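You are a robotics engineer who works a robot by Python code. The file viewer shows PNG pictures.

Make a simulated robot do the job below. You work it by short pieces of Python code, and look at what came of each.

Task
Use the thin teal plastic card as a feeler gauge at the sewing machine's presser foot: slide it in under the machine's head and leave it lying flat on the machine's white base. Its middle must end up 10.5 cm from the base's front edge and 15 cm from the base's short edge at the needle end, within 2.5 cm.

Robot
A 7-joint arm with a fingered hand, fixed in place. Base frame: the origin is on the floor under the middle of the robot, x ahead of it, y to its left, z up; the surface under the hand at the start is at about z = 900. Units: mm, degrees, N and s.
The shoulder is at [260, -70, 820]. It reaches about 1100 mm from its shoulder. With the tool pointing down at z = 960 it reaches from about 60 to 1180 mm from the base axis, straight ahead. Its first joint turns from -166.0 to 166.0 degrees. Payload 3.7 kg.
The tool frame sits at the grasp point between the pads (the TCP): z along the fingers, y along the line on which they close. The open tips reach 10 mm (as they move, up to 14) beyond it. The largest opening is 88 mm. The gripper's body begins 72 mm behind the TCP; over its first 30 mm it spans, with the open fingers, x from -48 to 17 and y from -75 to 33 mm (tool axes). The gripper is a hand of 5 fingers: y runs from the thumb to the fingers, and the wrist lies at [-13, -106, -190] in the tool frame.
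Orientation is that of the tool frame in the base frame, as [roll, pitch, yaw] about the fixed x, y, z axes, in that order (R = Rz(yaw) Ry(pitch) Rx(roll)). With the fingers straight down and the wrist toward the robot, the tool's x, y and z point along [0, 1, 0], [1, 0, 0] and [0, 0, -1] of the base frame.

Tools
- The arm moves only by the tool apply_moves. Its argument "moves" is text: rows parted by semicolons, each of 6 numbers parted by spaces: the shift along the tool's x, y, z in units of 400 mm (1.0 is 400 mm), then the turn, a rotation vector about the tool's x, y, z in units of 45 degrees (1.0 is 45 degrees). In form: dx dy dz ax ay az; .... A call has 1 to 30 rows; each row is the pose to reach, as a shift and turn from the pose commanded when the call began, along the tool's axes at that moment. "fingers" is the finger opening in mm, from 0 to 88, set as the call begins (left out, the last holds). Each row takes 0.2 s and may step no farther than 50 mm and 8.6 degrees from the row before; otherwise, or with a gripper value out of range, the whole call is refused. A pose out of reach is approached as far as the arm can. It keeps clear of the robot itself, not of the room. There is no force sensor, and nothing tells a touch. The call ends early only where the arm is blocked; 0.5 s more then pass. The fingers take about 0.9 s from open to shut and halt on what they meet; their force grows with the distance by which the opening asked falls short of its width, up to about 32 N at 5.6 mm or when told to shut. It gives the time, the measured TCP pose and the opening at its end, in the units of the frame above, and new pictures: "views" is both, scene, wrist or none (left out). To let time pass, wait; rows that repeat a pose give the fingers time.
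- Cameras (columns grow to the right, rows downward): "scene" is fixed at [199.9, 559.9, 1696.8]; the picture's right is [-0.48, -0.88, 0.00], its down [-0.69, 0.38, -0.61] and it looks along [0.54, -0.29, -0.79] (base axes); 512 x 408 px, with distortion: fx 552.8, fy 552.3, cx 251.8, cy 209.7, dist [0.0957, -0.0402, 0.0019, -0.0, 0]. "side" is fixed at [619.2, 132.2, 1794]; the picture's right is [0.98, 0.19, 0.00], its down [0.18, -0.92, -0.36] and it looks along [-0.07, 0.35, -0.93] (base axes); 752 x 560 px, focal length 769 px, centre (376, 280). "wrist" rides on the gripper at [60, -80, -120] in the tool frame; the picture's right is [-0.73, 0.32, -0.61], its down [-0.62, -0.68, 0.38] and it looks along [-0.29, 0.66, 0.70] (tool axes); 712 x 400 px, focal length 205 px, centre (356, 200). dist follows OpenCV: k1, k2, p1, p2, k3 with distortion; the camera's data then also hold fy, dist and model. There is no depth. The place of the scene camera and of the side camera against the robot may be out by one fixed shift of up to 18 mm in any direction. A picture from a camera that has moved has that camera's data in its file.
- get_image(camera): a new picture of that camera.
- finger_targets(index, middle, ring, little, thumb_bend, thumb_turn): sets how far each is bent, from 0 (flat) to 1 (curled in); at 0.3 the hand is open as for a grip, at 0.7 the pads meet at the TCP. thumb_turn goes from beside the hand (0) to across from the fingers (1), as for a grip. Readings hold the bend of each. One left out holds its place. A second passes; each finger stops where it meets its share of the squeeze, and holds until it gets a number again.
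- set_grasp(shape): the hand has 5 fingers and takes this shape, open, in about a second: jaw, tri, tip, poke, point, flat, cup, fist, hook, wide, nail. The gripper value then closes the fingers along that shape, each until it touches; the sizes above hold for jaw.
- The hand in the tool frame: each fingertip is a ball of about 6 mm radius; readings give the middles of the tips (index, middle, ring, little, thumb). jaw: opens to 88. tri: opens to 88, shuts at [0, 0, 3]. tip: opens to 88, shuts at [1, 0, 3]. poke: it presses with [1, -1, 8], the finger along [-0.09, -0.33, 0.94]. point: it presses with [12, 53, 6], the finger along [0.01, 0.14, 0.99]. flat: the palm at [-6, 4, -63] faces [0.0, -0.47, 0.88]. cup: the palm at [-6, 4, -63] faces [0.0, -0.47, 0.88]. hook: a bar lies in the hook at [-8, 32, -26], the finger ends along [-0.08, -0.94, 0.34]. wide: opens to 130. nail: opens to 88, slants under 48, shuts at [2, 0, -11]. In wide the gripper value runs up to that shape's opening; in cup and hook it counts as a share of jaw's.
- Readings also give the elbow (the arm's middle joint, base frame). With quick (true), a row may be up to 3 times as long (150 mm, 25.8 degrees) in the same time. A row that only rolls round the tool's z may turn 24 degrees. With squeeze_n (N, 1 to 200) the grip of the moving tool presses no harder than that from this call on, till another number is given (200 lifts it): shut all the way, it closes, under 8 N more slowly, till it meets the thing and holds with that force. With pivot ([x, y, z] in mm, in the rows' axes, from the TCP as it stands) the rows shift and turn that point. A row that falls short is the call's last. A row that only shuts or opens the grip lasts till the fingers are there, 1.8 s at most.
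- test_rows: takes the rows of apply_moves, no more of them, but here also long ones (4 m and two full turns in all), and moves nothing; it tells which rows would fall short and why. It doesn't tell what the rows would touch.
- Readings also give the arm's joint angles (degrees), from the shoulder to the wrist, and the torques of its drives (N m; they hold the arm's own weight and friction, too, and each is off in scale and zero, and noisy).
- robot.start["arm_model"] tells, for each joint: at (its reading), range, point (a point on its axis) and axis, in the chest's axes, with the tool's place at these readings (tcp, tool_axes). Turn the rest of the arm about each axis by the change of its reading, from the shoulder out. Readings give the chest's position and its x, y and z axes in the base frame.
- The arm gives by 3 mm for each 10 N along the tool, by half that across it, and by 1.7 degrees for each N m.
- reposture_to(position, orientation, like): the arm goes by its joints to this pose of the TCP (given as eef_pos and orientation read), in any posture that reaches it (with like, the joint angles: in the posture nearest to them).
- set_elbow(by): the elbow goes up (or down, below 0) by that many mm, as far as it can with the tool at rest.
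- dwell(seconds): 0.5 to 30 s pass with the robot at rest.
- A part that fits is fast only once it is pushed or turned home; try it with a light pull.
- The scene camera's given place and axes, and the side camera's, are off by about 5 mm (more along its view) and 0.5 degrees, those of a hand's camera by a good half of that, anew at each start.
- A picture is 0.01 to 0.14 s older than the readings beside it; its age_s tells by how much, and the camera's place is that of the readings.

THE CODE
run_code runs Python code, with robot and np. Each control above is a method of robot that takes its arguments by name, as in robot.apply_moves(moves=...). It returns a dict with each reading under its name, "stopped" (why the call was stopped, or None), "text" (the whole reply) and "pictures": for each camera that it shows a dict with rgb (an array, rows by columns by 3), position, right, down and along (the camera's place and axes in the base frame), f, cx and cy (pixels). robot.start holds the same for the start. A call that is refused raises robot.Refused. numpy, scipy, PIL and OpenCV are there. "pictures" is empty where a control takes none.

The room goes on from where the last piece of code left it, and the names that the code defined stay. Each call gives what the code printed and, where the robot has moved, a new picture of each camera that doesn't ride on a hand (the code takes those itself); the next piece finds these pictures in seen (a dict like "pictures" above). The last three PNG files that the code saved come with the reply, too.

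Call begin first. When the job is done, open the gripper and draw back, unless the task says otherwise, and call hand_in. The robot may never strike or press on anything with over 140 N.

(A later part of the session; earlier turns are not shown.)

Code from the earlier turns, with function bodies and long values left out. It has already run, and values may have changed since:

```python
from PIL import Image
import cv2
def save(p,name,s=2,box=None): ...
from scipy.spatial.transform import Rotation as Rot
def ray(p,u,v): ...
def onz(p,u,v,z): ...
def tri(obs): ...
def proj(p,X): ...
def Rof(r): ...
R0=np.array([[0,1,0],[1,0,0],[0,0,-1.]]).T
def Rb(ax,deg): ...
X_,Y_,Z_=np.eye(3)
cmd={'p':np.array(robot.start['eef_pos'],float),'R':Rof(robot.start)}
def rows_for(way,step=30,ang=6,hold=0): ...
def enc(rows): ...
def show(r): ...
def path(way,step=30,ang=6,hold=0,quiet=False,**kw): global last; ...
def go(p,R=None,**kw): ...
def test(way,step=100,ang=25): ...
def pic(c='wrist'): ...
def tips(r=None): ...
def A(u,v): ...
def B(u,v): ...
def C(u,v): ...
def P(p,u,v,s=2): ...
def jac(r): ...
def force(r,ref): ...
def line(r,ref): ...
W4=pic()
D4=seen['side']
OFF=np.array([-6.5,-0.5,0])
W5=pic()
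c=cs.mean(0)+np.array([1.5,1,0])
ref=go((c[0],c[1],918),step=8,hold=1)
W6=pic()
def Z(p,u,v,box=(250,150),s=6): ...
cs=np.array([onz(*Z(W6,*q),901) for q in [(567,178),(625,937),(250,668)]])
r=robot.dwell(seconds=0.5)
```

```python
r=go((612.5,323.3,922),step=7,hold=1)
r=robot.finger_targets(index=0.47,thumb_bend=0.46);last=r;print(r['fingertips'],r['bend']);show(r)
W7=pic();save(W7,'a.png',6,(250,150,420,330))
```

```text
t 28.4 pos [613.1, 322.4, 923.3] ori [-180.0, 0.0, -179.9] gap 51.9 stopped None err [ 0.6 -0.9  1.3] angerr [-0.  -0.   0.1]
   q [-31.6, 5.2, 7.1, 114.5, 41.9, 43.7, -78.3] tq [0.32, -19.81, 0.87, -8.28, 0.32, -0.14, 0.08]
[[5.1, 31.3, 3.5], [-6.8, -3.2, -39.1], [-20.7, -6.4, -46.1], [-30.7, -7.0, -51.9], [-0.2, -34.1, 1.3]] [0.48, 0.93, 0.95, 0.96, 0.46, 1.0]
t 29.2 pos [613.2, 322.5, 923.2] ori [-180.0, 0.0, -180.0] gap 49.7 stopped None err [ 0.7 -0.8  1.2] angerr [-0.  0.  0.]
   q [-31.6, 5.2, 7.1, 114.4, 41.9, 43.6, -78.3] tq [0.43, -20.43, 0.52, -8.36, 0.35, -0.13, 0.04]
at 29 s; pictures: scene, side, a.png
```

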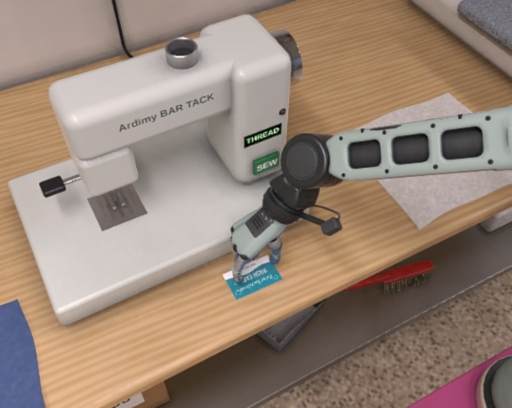

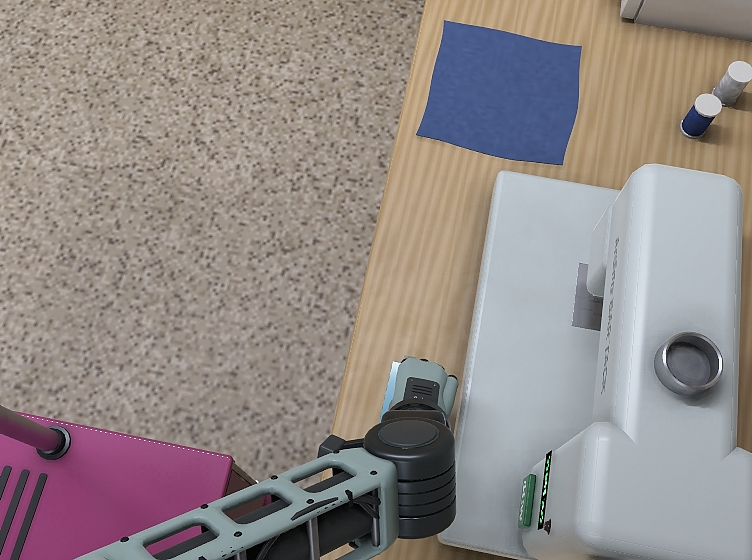

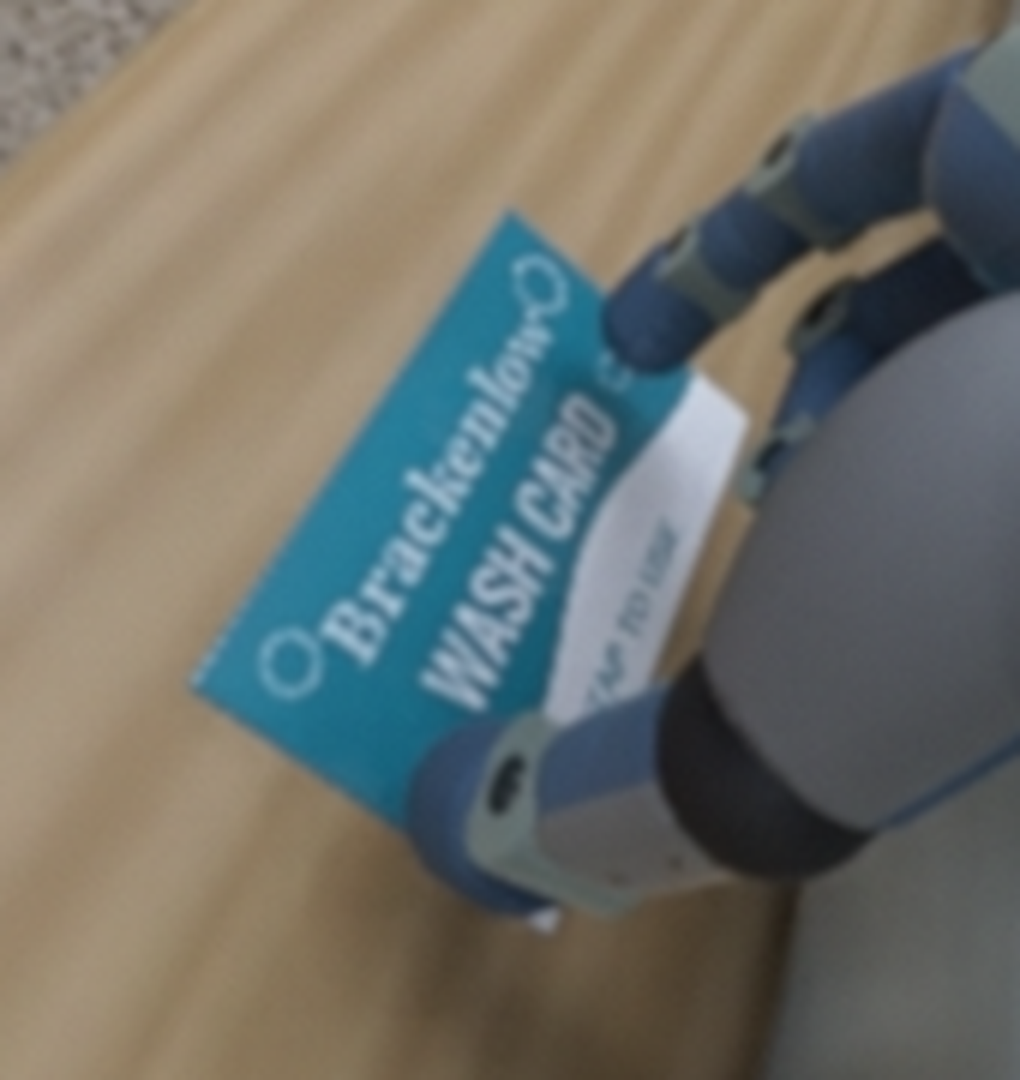

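```python
cs=np.array([onz(*Z(W7,*q),901) for q in [(510,207),(750,418),(548,937),(190,687)]]);c=cs.mean(0);print(cs,c)
cx,cy=c[0]+3,c[1]+2
ref=go((cx,cy,916),step=6,hold=1)
for z in (911,909,907.5,906.5):
    r=go((cx,cy,z),hold=1,quiet=True);line(r,ref)
    if force(r,ref)[2]>4: break
print(tips()[[0,4]])
W8=pic();save(W8,'a.png',6,(250,150,420,330))
```

```text
[[584.7 372.3 901. ]
 [638.6 371.3 901. ]
 [636.3 284.6 901. ]
 [582.7 286.5 901. ]] [610.6 328.7 901. ]
t 29.9 pos [612.2, 330.8, 917.4] ori [-180.0, 0.0, -180.0] gap 49.7 stopped None err [-1.4  0.1  1.4] angerr [-0.  0.  0.]
   q [-32.0, 6.0, 7.5, 114.3, 42.0, 42.6, -78.1] tq [-0.08, -21.43, 0.54, -7.98, 0.44, -0.19, 0.07]
cmd [613.6 330.7 911. ] pos [613.3, 331.7, 912.3] F [ 0.4 -0.1  0.8] tips [5.1, 31.3, 3.5] [-0.2, -34.1, 1.3] [0.48, 0.93, 0.95, 0.96, 0.46, 1.0] None
cmd [613.6 330.7 909. ] pos [613.1, 330.1, 911.1] F [-0.4 -0.9  3.1] tips [5.2, 31.0, 3.9] [0.2, -33.4, 1.4] [0.47, 0.93, 0.95, 0.96, 0.47, 1.0] None
cmd [613.6 330.7 907.5] pos [611.9, 330.1, 910.7] F [-1.1 -1.4  4.9] tips [4.3, 31.8, 2.7] [-0.7, -32.6, 3.2] [0.47, 0.93, 0.95, 0.96, 0.45, 1.0] None
[[607.6 361.9 907.9]
 [612.6 297.5 907.6]]
at 32 s; pictures: scene, side, a.png
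```

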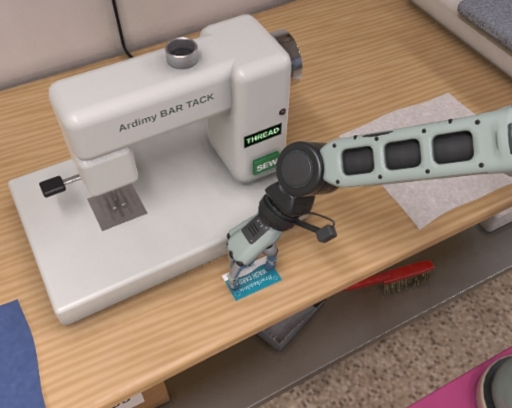

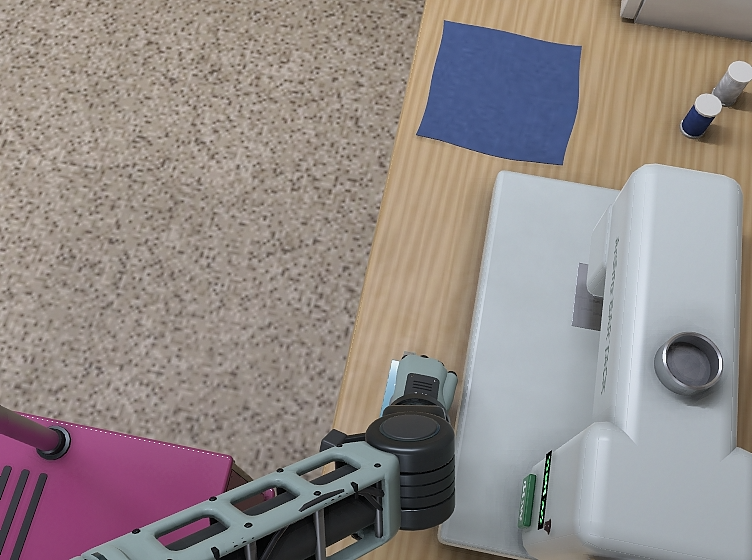

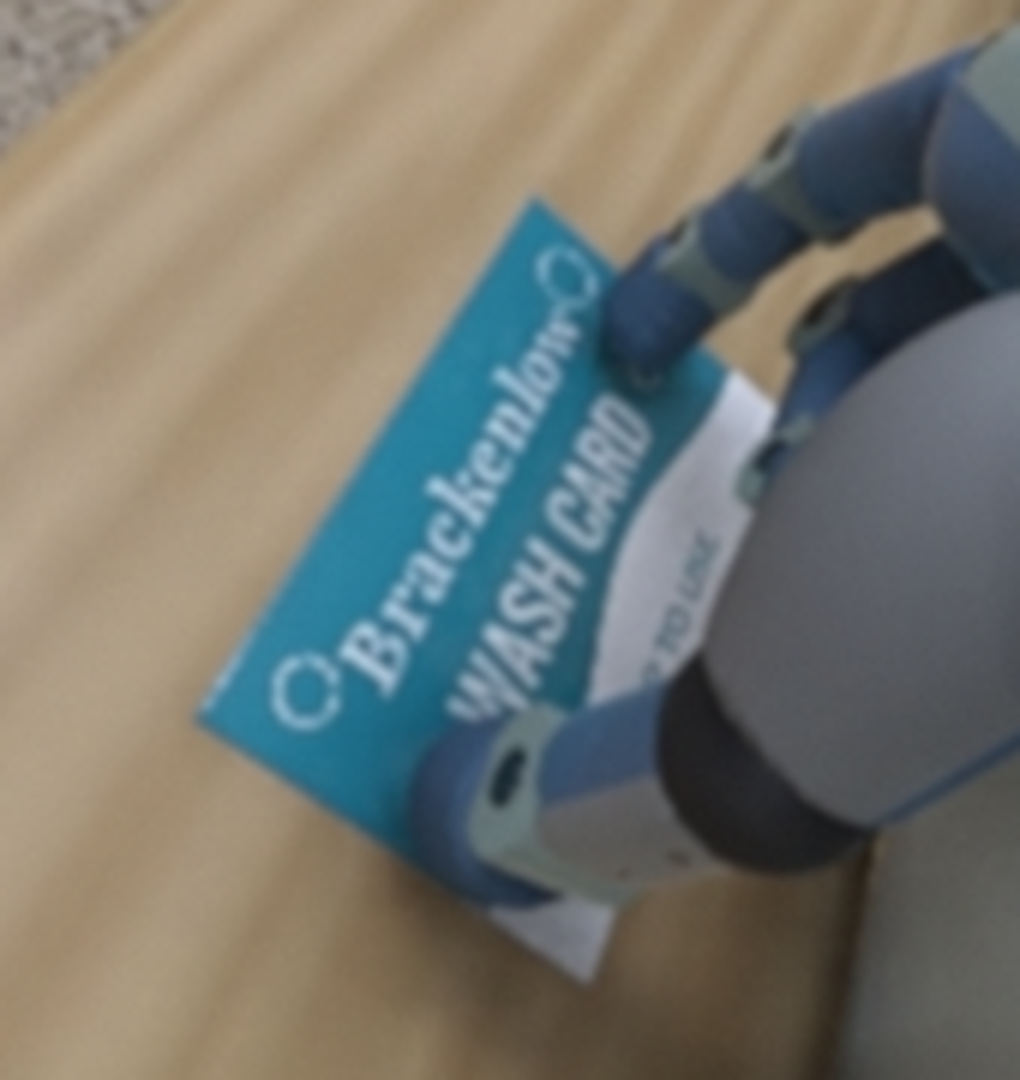

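```python
r=go((598,350,907.5),Rb(Z_,45)@R0,step=4,ang=3,hold=1);line(r,ref)
W9=pic();save(W9,'a.png',6,(250,150,420,330))
```

```text
t 35.7 pos [598.3, 349.3, 909.9] ori [179.7, 0.0, 135.1] gap 53.1 stopped None err [ 0.3 -0.7  2.4] angerr [ 0.2 -0.2  0.1]
   q [-46.9, 2.1, 4.4, 120.1, -11.1, 21.0, 15.2] tq [-0.17, -15.09, 0.66, -6.58, -0.16, -0.11, 0.07]
cmd [598.  350.  907.5] pos [598.3, 349.3, 909.9] F [-5.3 -6.7 10.1] tips [2.6, 35.6, 3.0] [-1.7, -32.2, 1.7] [0.42, 0.93, 0.95, 0.96, 0.5, 1.0] None
at 36 s; pictures: scene, side, a.png
```

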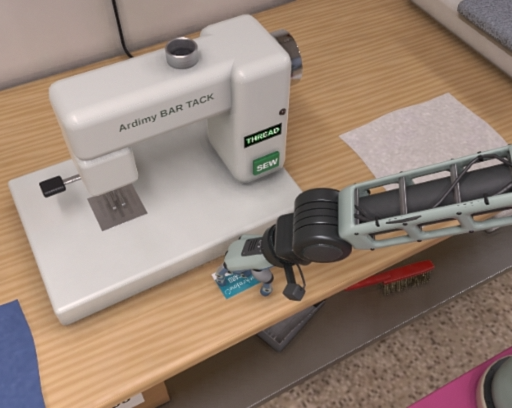

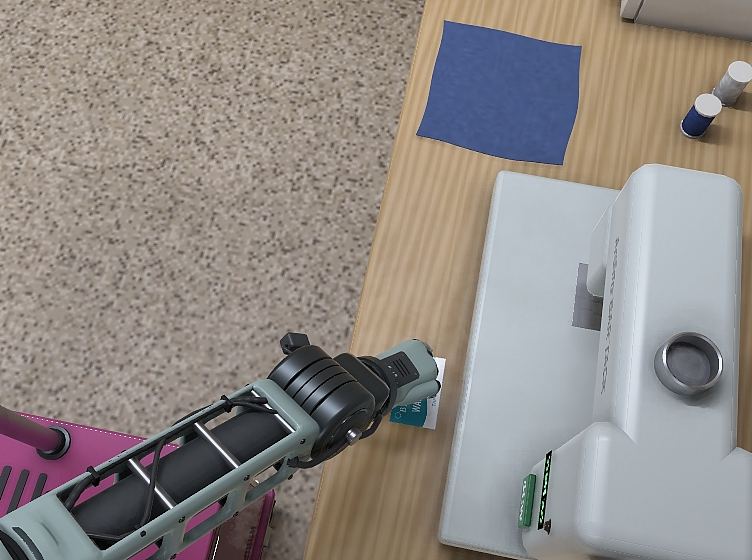

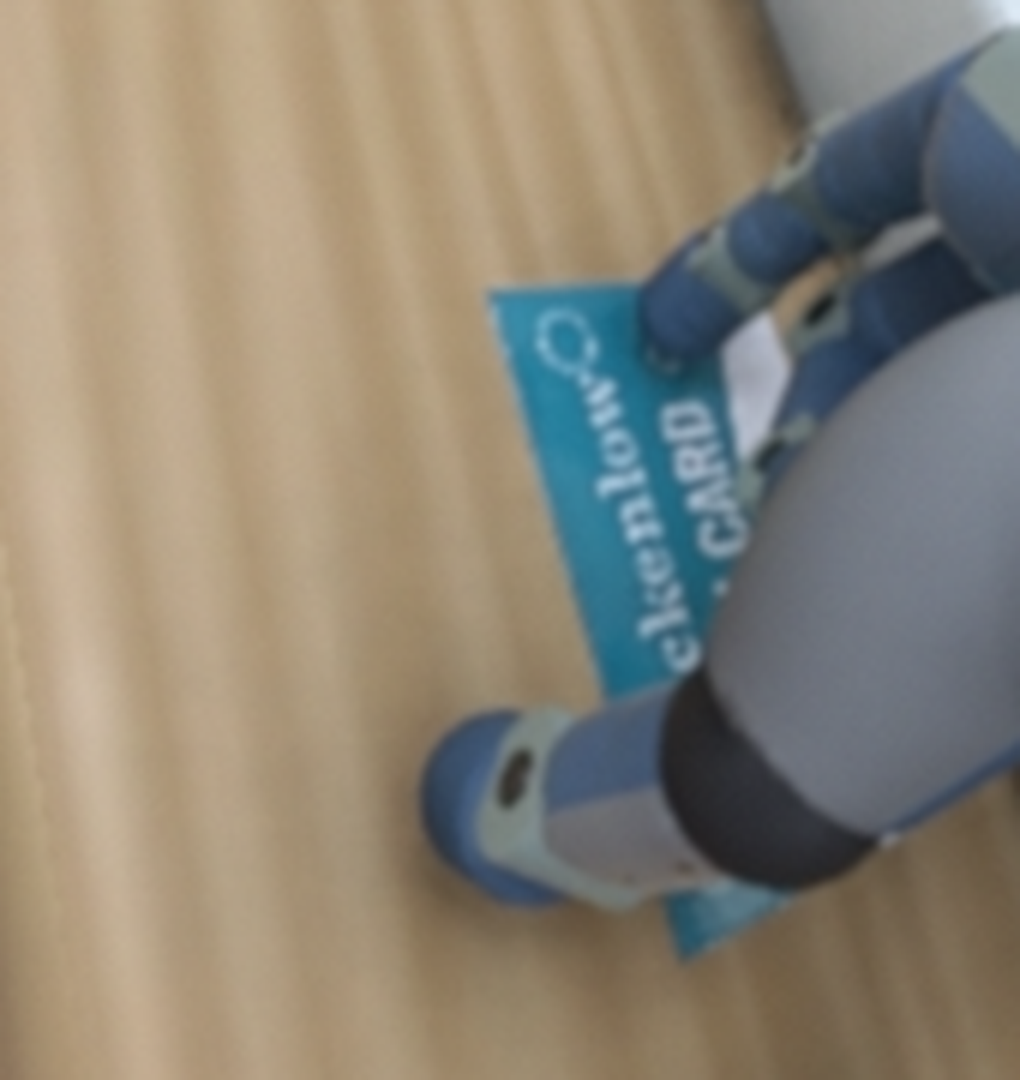

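```python
def Ry_(yaw,tilt): return Rb(Z_,yaw)@R0@Rb(X_,tilt)
r=go((598,350,928),step=7)
r=go((618,346,930),Ry_(88,-2),hold=1)
print(r['fingertips'])
W7=pic();save(W7,'a.png',6,(250,150,420,330))
```

```text
t 36.9 pos [596.9, 349.4, 927.1] ori [-179.9, 0.2, 135.2] gap 55.7 stopped None err [-1.1 -0.6 -0.9] angerr [-0.2 -0.1  0.2]
   q [-46.6, 1.0, 4.6, 118.4, -9.7, 24.1, 13.6] tq [-0.43, -16.74, 0.73, -8.49, -0.05, -0.55, 0.06]
t 39.0 pos [616.3, 348.0, 931.4] ori [178.1, 0.2, 178.3] gap 55.7 stopped None err [-1.7  2.   1.4] angerr [-0.1 -0.2  0.3]
   q [-39.4, 6.1, 0.6, 112.4, 44.0, 42.2, -76.9] tq [0.6, -20.73, 0.77, -8.5, 0.27, -0.09, 0.06]
[[-2.3, 38.6, 0.7], [-6.8, -3.2, -39.1], [-20.7, -6.4, -46.1], [-30.7, -7.0, -51.9], [-1.7, -32.2, 1.7]]
at 39 s; pictures: scene, side, a.png
```

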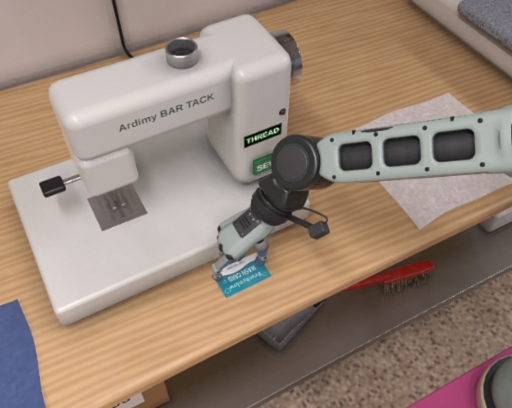

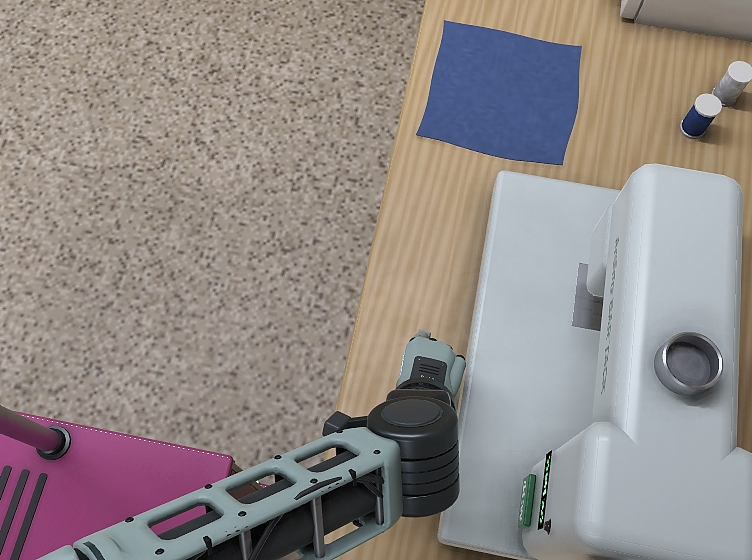

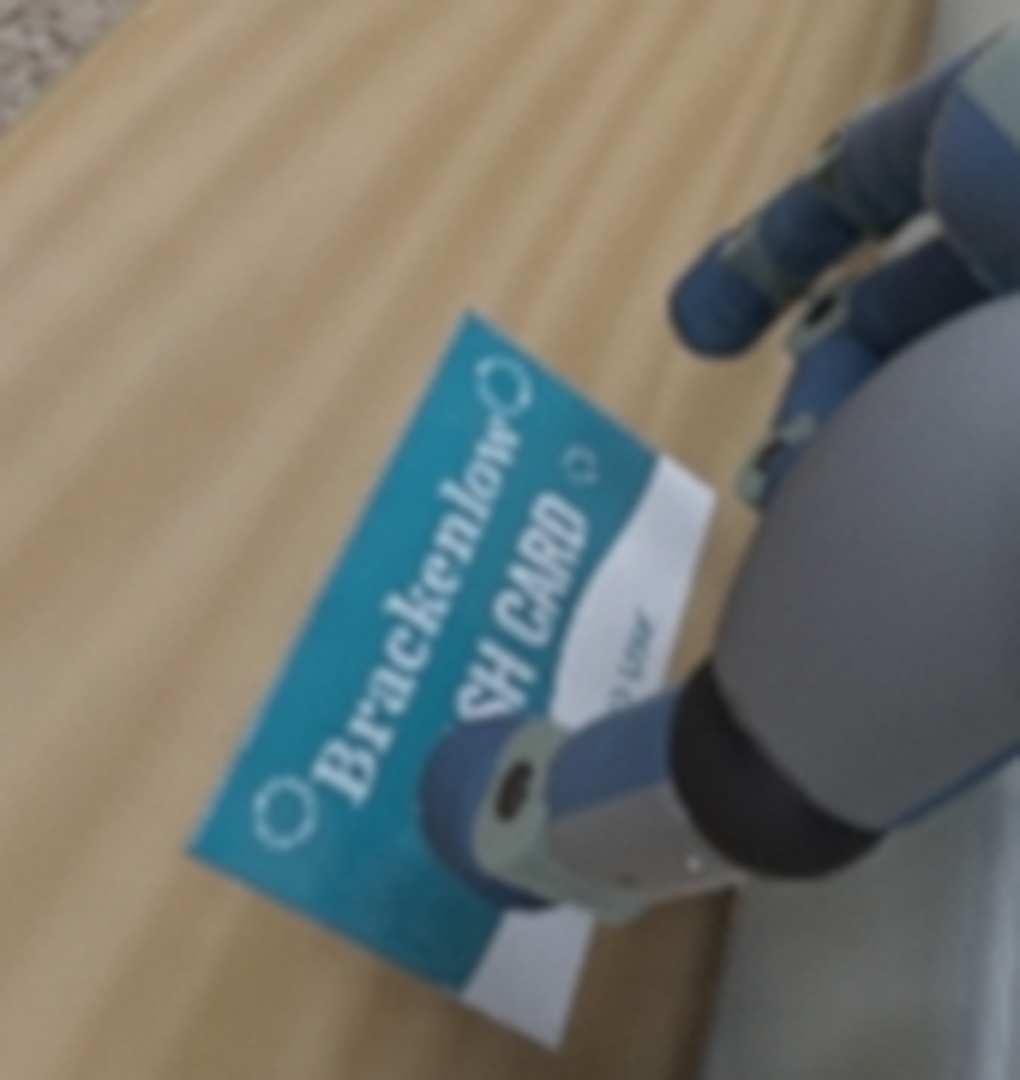

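```python
cs=np.array([onz(*Z(W7,*q),901) for q in [(469,306),(717,494),(556,1053),(186,851)]]);c=cs.mean(0);print(cs,c)
r=robot.finger_targets(index=0.48,thumb_bend=0.48,thumb_turn=1.0);last=r;print(r['fingertips'],r['bend'])
r=robot.dwell(seconds=0.5);last=r;print(r['fingertips'],r['bend'])
print(tips()[[0,4]])
```

```text
[[595.9 386.5 901. ]
 [650.5 387.4 901. ]
 [651.6 299.9 901. ]
 [597.2 299.8 901. ]] [623.8 343.4 901. ]
[[5.4, 30.6, 2.9], [-6.8, -3.2, -39.1], [-20.7, -6.4, -46.1], [-30.7, -7.0, -51.9], [0.1, -31.5, 3.6]] [0.48, 0.93, 0.95, 0.96, 0.45, 1.0]
[[5.4, 30.6, 2.9], [-6.8, -3.2, -39.1], [-20.7, -6.4, -46.1], [-30.7, -7.0, -51.9], [0.1, -31.5, 3.6]] [0.48, 0.93, 0.95, 0.96, 0.45, 1.0]
[[611.7 378.9 929.4]
 [615.  316.8 926.7]]
at 40 s; pictures: scene, side
```

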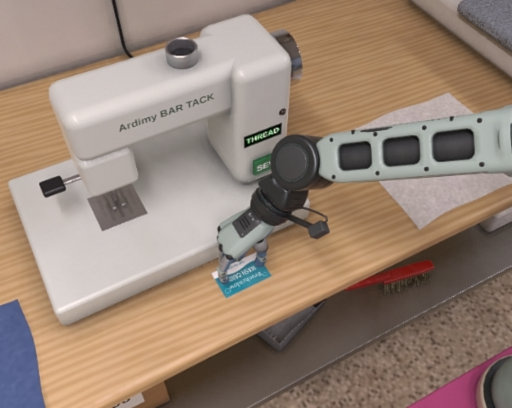

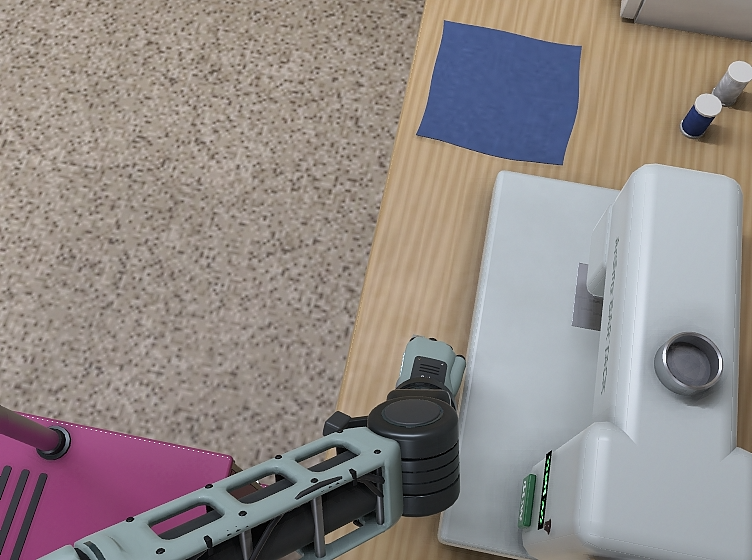

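```python
def tilt_err(r): return np.degrees(Rot.from_matrix(cmd['R'].T@Rof(r)).as_rotvec())
cx,cy=619,343.5
ref=go((cx,cy,917),Ry_(90,-1.5),step=6,hold=1)
print('tilt err',tilt_err(ref)*10)
for z in (911,909,907.5,906):
    r=go((cx,cy,z),hold=1,quiet=True);line(r,ref);print('   tilt err x10',tilt_err(r)*10,r['joint torques'])
    if force(r,ref)[2]>7: break
print(tips()[[0,4]])
W8=pic();save(W8,'a.png',6,(250,150,420,330))
```

```text
t 41.3 pos [619.0, 342.6, 918.5] ori [178.4, 0.1, 179.8] gap 46.6 stopped None err [ 0.  -0.9  1.5] angerr [ 0.1 -0.1 -0.2]
   q [-38.6, 7.0, 0.7, 113.1, 45.1, 42.6, -80.0] tq [0.28, -22.26, 0.87, -8.08, 0.39, -0.12, 0.04]
tilt err [-1.  -1.1  2. ]
cmd [619.  343.5 911. ] pos [618.3, 342.2, 912.8] F [-0.1 -0.3  0.9] tips [5.4, 30.6, 2.9] [0.1, -31.5, 3.6] [0.48, 0.93, 0.95, 0.96, 0.45, 1.0] None
   tilt err x10 [-0.  1.  1.] [-0.07, -21.78, 0.66, -7.76, 0.38, -0.17, 0.08]
cmd [619.  343.5 909. ] pos [618.4, 341.7, 911.2] F [-1.2 -2.   2.6] tips [5.4, 30.6, 2.9] [-0.4, -30.7, 1.4] [0.48, 0.93, 0.95, 0.96, 0.5, 1.0] None
   tilt err x10 [-0. -0.  1.] [-0.26, -20.59, 0.73, -7.82, 0.29, -0.23, 0.1]
cmd [619.  343.5 907.5] pos [618.5, 342.0, 911.7] F [-0.9 -2.5  8.7] tips [5.4, 30.6, 2.9] [1.5, -31.1, 3.6] [0.48, 0.93, 0.95, 0.96, 0.45, 0.99] None
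   tilt err x10 [ 3. -1.  1.] [-0.26, -17.31, 1.19, -5.24, 0.07, -0.02, 0.06]
[[613.2 372.7 909.4]
 [617.  311.  907.4]]
at 44 s; pictures: scene, side, a.png
```

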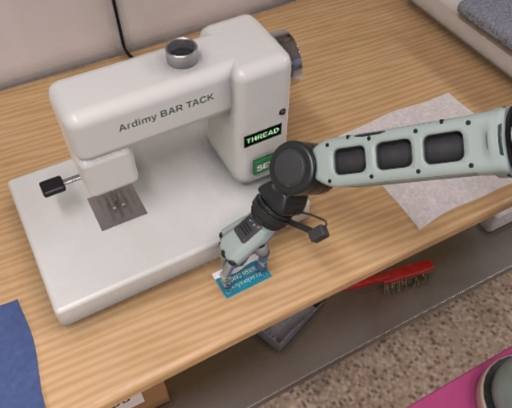

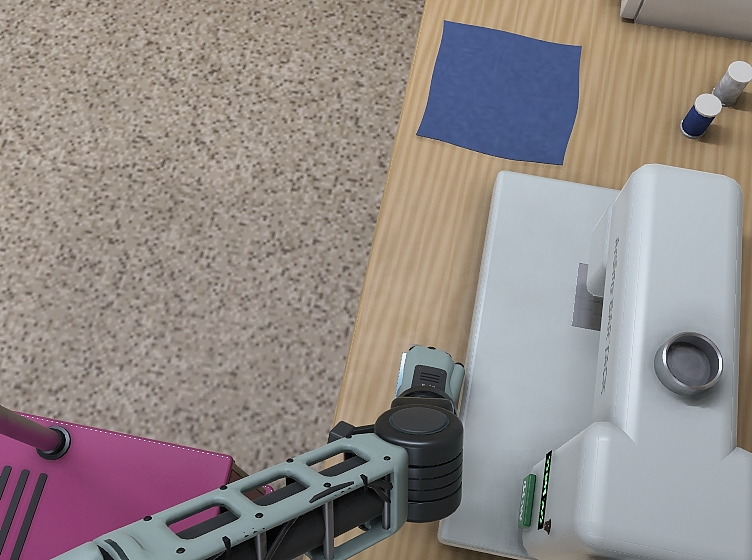

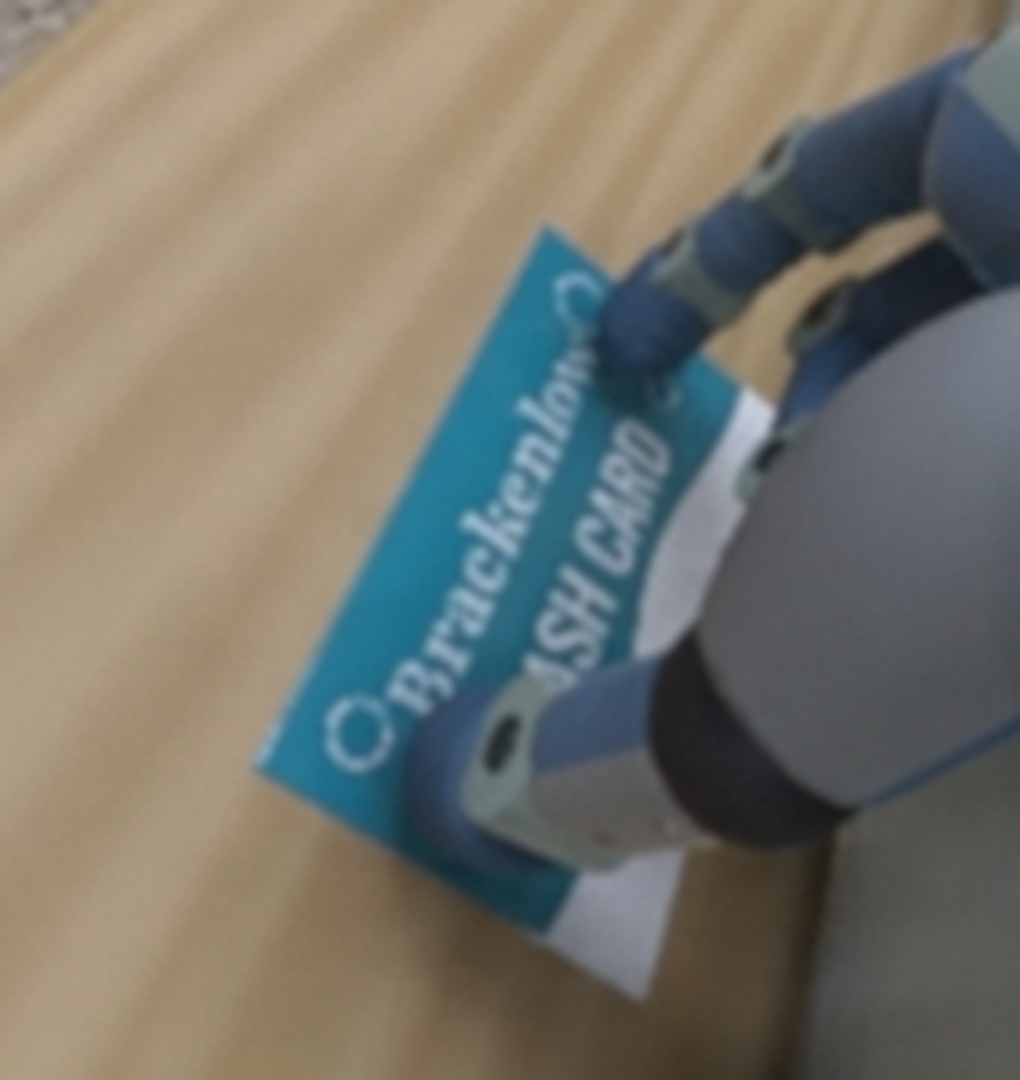

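```python
for t in (-0.8,-0.2,0.4,1.0):
    r=go((cx,cy,907.0),Ry_(90,t),hold=1,quiet=True);line(r,ref);e=tilt_err(r);print('   tilt',t,'err x10',e*10,r['joint torques'])
    if e[0]<0.08: break
W8=pic();save(W8,'a.png',6,(250,150,420,330))
```

```text
cmd [619.  343.5 907. ] pos [618.8, 340.6, 909.2] F [-1.9 -2.2  6.7] tips [5.4, 30.6, 2.9] [-2.4, -29.3, 1.2] [0.48, 0.93, 0.95, 0.96, 0.49, 1.0] None
   tilt -0.8 err x10 [ 4. -3.  3.] [0.22, -18.34, 0.59, -6.32, 0.14, -0.27, -0.1]
cmd [619.  343.5 907. ] pos [618.2, 341.1, 911.1] F [-1.8 -2.3  5.6] tips [4.6, 29.5, 2.9] [-1.0, -28.8, 3.5] [0.49, 0.93, 0.95, 0.96, 0.49, 1.0] None
   tilt -0.2 err x10 [2. 1. 3.] [-0.33, -18.97, 0.4, -6.8, 0.05, -0.34, -0.04]
cmd [619.  343.5 907. ] pos [619.5, 342.9, 911.2] F [-2.3 -0.7  7.6] tips [5.0, 30.2, 2.6] [4.0, -28.8, 2.9] [0.48, 0.93, 0.95, 0.96, 0.5, 0.97] None
   tilt 0.4 err x10 [-2. -1.  1.] [1.13, -17.92, 0.24, -5.62, -0.27, -0.45, -0.15]
at 47 s; pictures: scene, side, a.png
```

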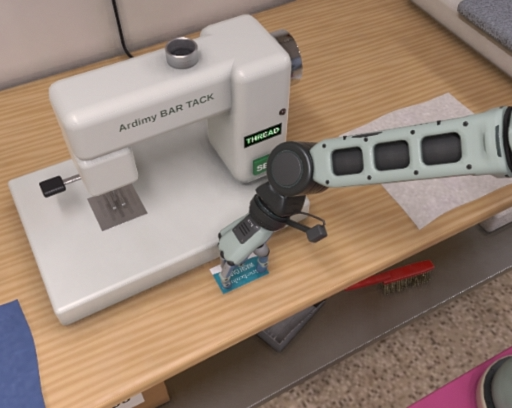

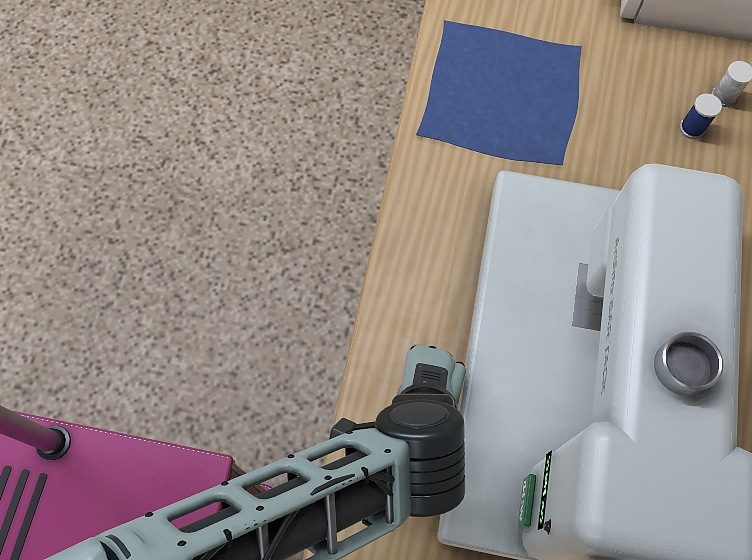

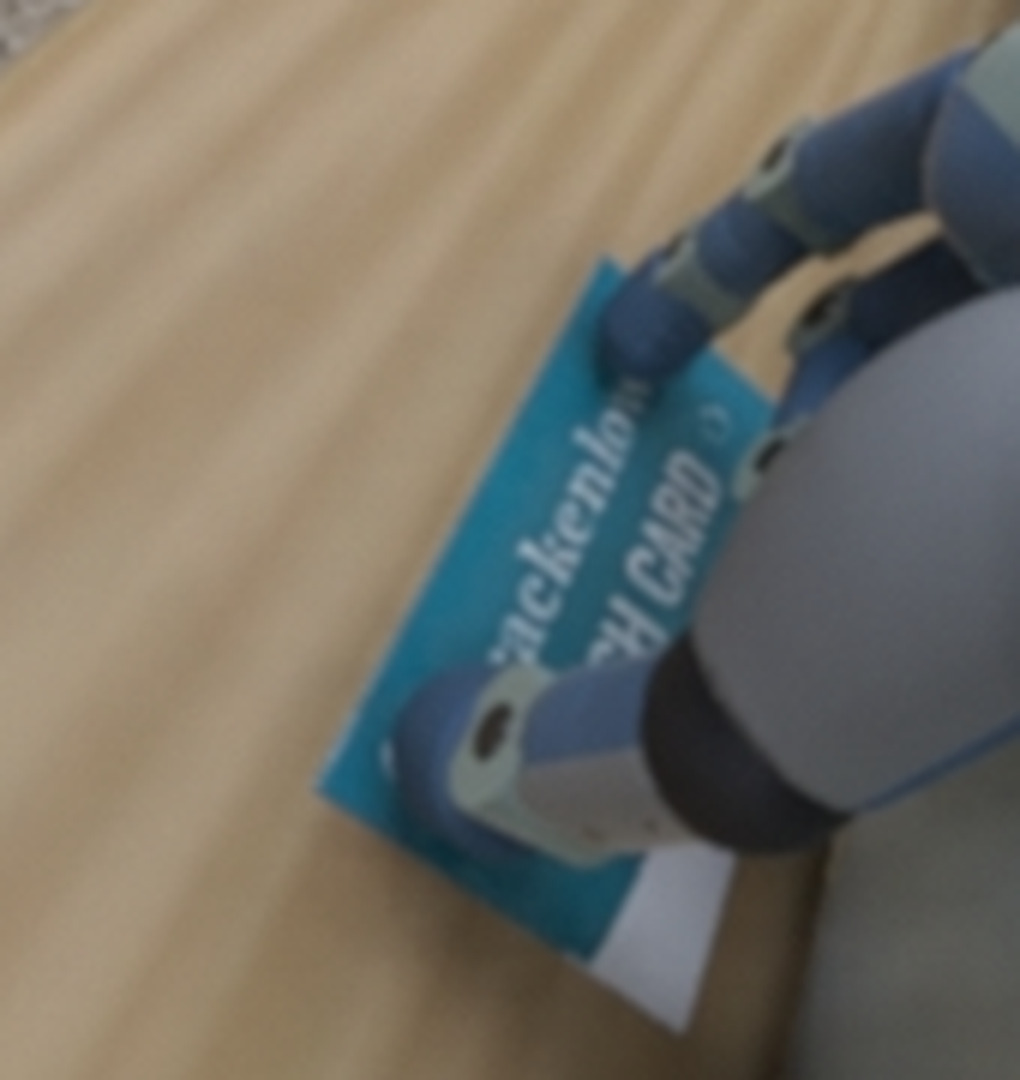

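```python
r=path([((604,344,907.5),Ry_(90,0.1)),((594,346,907.5),Ry_(65,0.1))],step=5,ang=4,hold=1);print(r['fingertips'],tilt_err(r)*10)
W9=pic();save(W9,'a.png',6,(250,150,420,330))
```

```text
t 50.0 pos [592.4, 346.1, 911.0] ori [179.7, 0.0, 155.1] gap 44.1 stopped None err [-1.6  0.1  3.5] angerr [ 0.4 -0.2  0.1]
   q [-45.4, 2.2, 1.0, 119.7, 27.6, 24.8, -40.6] tq [0.37, -12.67, 0.44, -4.52, -0.22, 0.25, -0.2]
[[5.0, 29.2, 4.3], [-6.8, -3.2, -39.1], [-20.7, -6.4, -46.1], [-30.7, -7.0, -51.9], [1.6, -29.6, 2.1]] [-4.  0. -1.]
at 50 s; pictures: scene, side, a.png
```

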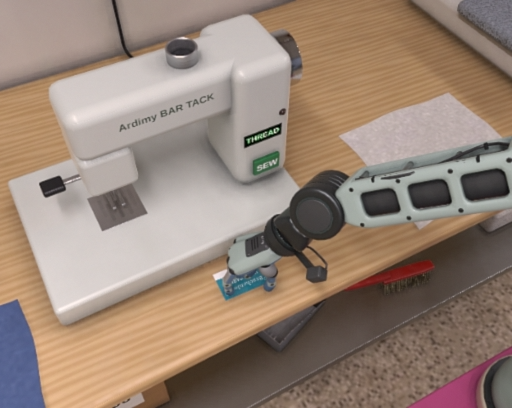

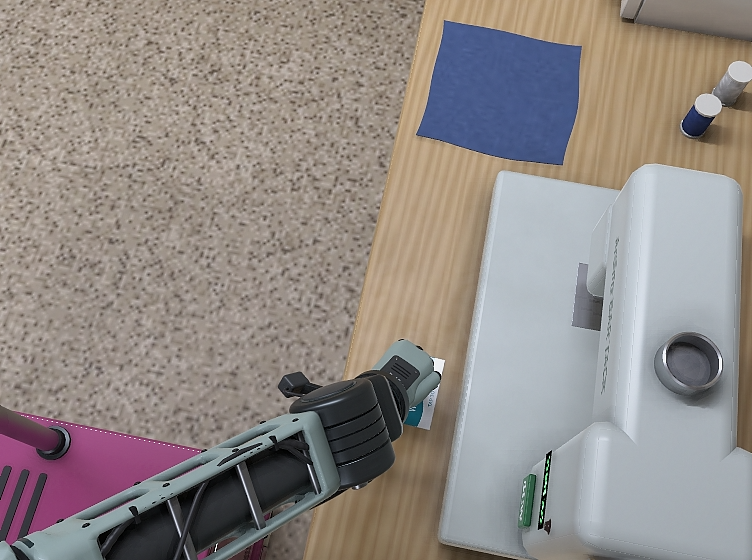

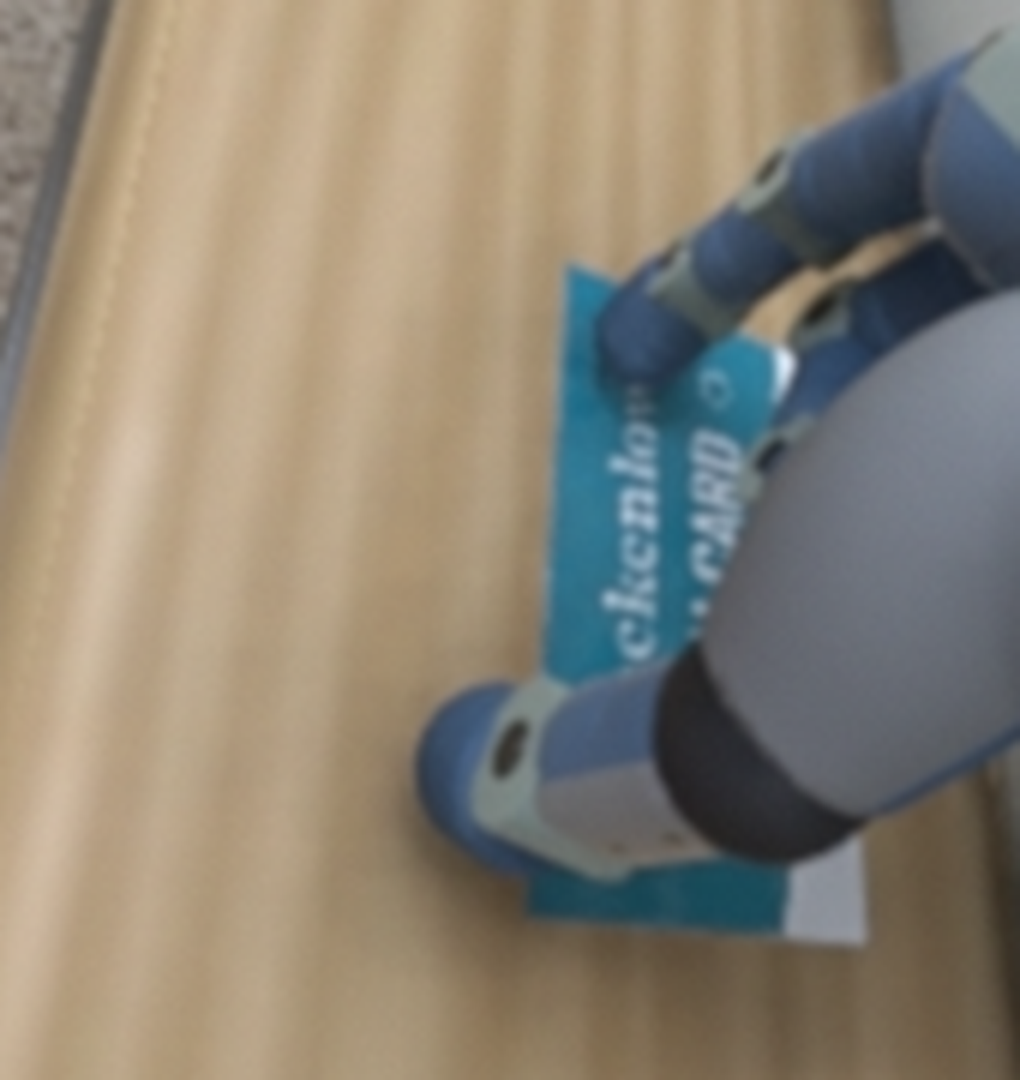

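```python
r=go((594,346,935),step=9)
r=go((600,345,950),Ry_(0,0))
r=robot.set_grasp(shape='poke');last=r;print(r['fingertips'],r['bend'])
def ortho(p,z,x0,x1,y0,y1,s=4,off=(0,0,0)):
    # image: up = +x, left = +y
    xs=x1-(np.arange(int((x1-x0)*s))+.5)/s; ys=y1-(np.arange(int((y1-y0)*s))+.5)/s
    Xg,Yg=np.meshgrid(xs,ys,indexing='ij')
    d=np.stack([Xg,Yg,np.full_like(Xg,z)],-1)-np.array(off)-p['position']
    w=d@p['along'];x=d@p['right']/w;y=d@p['down']/w
    if 'dist' in p:
        k1,k2,p1,p2,k3=p['dist'];r2=x*x+y*y;q=1+k1*r2+k2*r2*r2
        x,y=x*q+2*p1*x*y+p2*(r2+2*x*x),y*q+p1*(r2+2*y*y)+2*p2*x*y
    u=p['cx']+p['f']*x;v=p['cy']+p.get('fy',p['f'])*y;u[w<=0]=-99
    return cv2.remap(p['rgb'],u.astype('f4'),v.astype('f4'),cv2.INTER_CUBIC),Xg,Yg
def corners(c):
    a=np.radians(c[2]);M=np.array([[np.cos(a),-np.sin(a)],[np.sin(a),np.cos(a)]])
    return np.array([[27,42.8],[27,-42.8],[-27,-42.8],[-27,42.8]])@M.T+np.array(c[:2])
OFFS={'wrist':(0,0,0),'side':(-6.5,-0.5,0),'scene':(-8,-1.5,0)}
def view(ps,z,x0,x1,y0,y1,name='o.png',s=4,card=None,marks=()):
    ims=[]
    for k,p in ps:
        im=ortho(p,z,x0,x1,y0,y1,s,OFFS[k])[0].copy()
        px=lambda x,y:(int(round((y1-y)*s)),int(round((x1-x)*s)))
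        for x in range(int(np.ceil(x0/20))*20,int(x1),20):
            cv2.putText(im,str(x),(2,px(x,0)[1]+4),0,.45,(255,255,0),1)
            for y in range(int(np.ceil(y0/20))*20,int(y1),20): cv2.drawMarker(im,px(x,y),(255,0,0),0,7,1)
        for y in range(int(np.ceil(y0/20))*20,int(y1),20): cv2.putText(im,str(y),(px(0,y)[0]-14,12),0,.45,(255,255,0),1)
        if card is not None: cv2.polylines(im,[np.array([px(*q) for q in corners(card)])],True,(0,255,0),1)
        for m in marks: cv2.circle(im,px(*m[:2]),int(6.5*s),(255,0,255),1)
        ims.append(im)
    Image.fromarray(np.hstack(ims)).save(name)
Wc=pic();Sc=pic('scene');Dc=pic('side')
view([('wrist',Wc),('scene',Sc),('side',Dc)],901,510,690,270,420,s=3.5)
```

```text
t 51.2 pos [592.3, 345.3, 934.5] ori [-179.8, 0.1, 155.2] gap 44.3 stopped None err [-1.7 -0.7 -0.5] angerr [-0.1 -0.   0.2]
   q [-45.6, 1.0, 0.9, 117.5, 23.6, 28.3, -36.3] tq [-0.05, -16.94, 0.92, -8.16, 0.21, -0.44, 0.05]
t 53.8 pos [598.8, 343.8, 950.6] ori [-180.0, 0.1, 90.3] gap 44.3 stopped None err [-1.2 -1.2  0.6] angerr [-0.1 -0.   0.3]
   q [-52.8, 3.7, 7.4, 112.0, -42.0, 52.0, 82.9] tq [0.09, -18.89, 0.89, -8.32, -0.41, 0.02, -0.06]
[[0.8, 2.5, 4.2], [-7.0, -3.2, -36.5], [-20.3, -6.2, -44.4], [-31.9, -7.4, -45.9], [10.3, 1.4, -33.2]] [0.69, 0.91, 0.93, 0.92, 1.0, 0.93]
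at 55 s; pictures: scene, side, o.png
```

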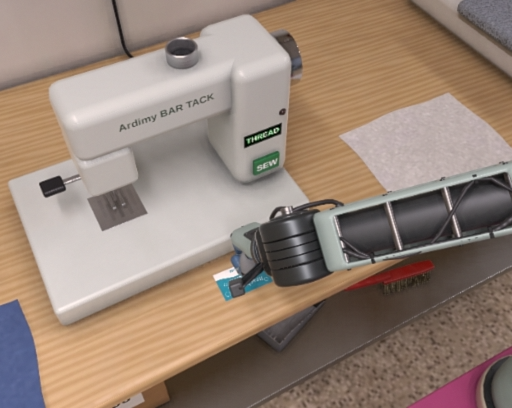

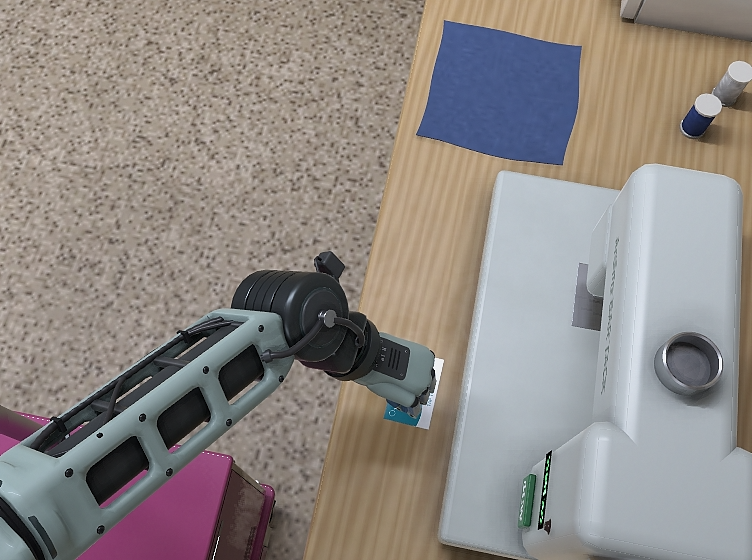

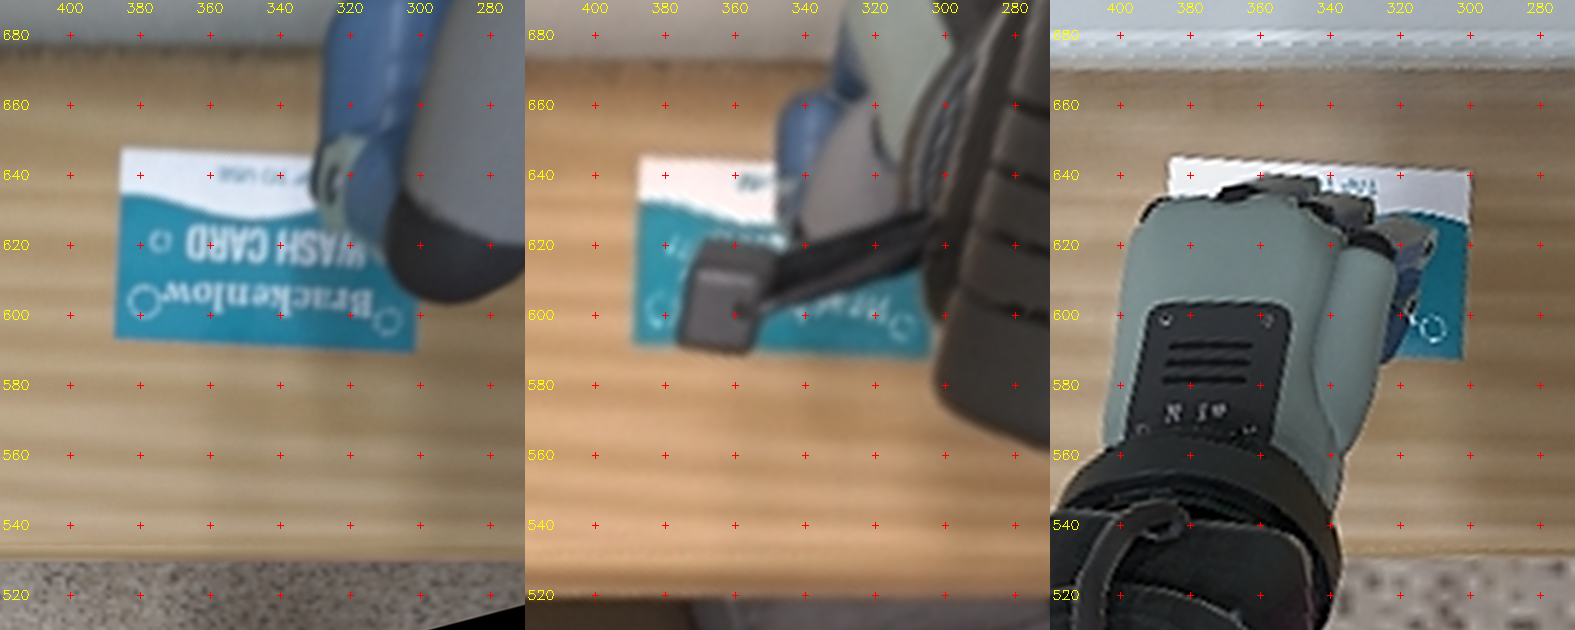

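```python
ref=go((615,343,918),step=12,hold=1,quiet=True)
for z in (912,910,908.5,907.5):
    r=go((615,343,z),hold=1,quiet=True);line(r,ref)
    if force(r,ref)[2]>3: break
zp=z
r=go((594,400,zp),step=6,hold=1);print(r['fingertips'][0])
r=go((594,400,935),step=9,hold=1)
def look(z=901,box=(510,690,320,470),s=3.5,**k):
    global Wc,Sc,Dc
    Wc=pic();Sc=pic('scene');Dc=pic('side')
    view([('wrist',Wc),('scene',Sc),('side',Dc)],z,*box,s=s,**k)
look()
```

```text
cmd [615. 343. 912.] pos [613.5, 341.7, 913.2] F [ 0.1 -0.4  0.7] tips [1.5, 1.6, 3.7] [5.8, -1.9, -34.8] [0.71, 0.93, 0.95, 0.96, 1.0, 1.0] None
cmd [615. 343. 910.] pos [614.4, 343.1, 910.0] F [-1.3 -1.3  0.8] tips [1.5, 1.6, 3.7] [5.8, -1.9, -34.8] [0.71, 0.93, 0.95, 0.96, 1.0, 1.0] None
cmd [615.  343.  908.5] pos [614.0, 343.0, 909.6] F [ 0.  -0.7  2.1] tips [1.5, 1.6, 3.7] [5.8, -1.9, -34.8] [0.71, 0.93, 0.95, 0.96, 1.0, 1.0] None
cmd [615.  343.  907.5] pos [614.1, 343.4, 910.2] F [-0.1 -2.3  6.3] tips [1.8, 0.6, 3.5] [5.8, -1.9, -34.8] [0.71, 0.93, 0.95, 0.96, 1.0, 1.0] None
t 61.5 pos [593.3, 400.8, 908.9] ori [179.9, 0.1, 90.4] gap 0.2 stopped None err [-0.7  0.8  1.4] angerr [-0.1 -0.1  0.4]
   q [-55.8, 11.2, 9.0, 108.7, -45.9, 52.0, 90.7] tq [-0.39, -19.78, 1.42, -5.78, 0.11, -0.18, 0.0]
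[2.2, 0.1, 2.0]
t 62.7 pos [593.9, 399.9, 934.1] ori [-180.0, 0.2, 90.4] gap 0.2 stopped None err [-0.1 -0.1 -0.9] angerr [-0.2 -0.   0.4]
   q [-55.3, 10.0, 9.4, 106.6, -43.9, 54.4, 87.5] tq [-0.22, -23.46, 1.27, -8.06, -0.48, -0.18, 0.1]
at 63 s; pictures: scene, side, o.png
```

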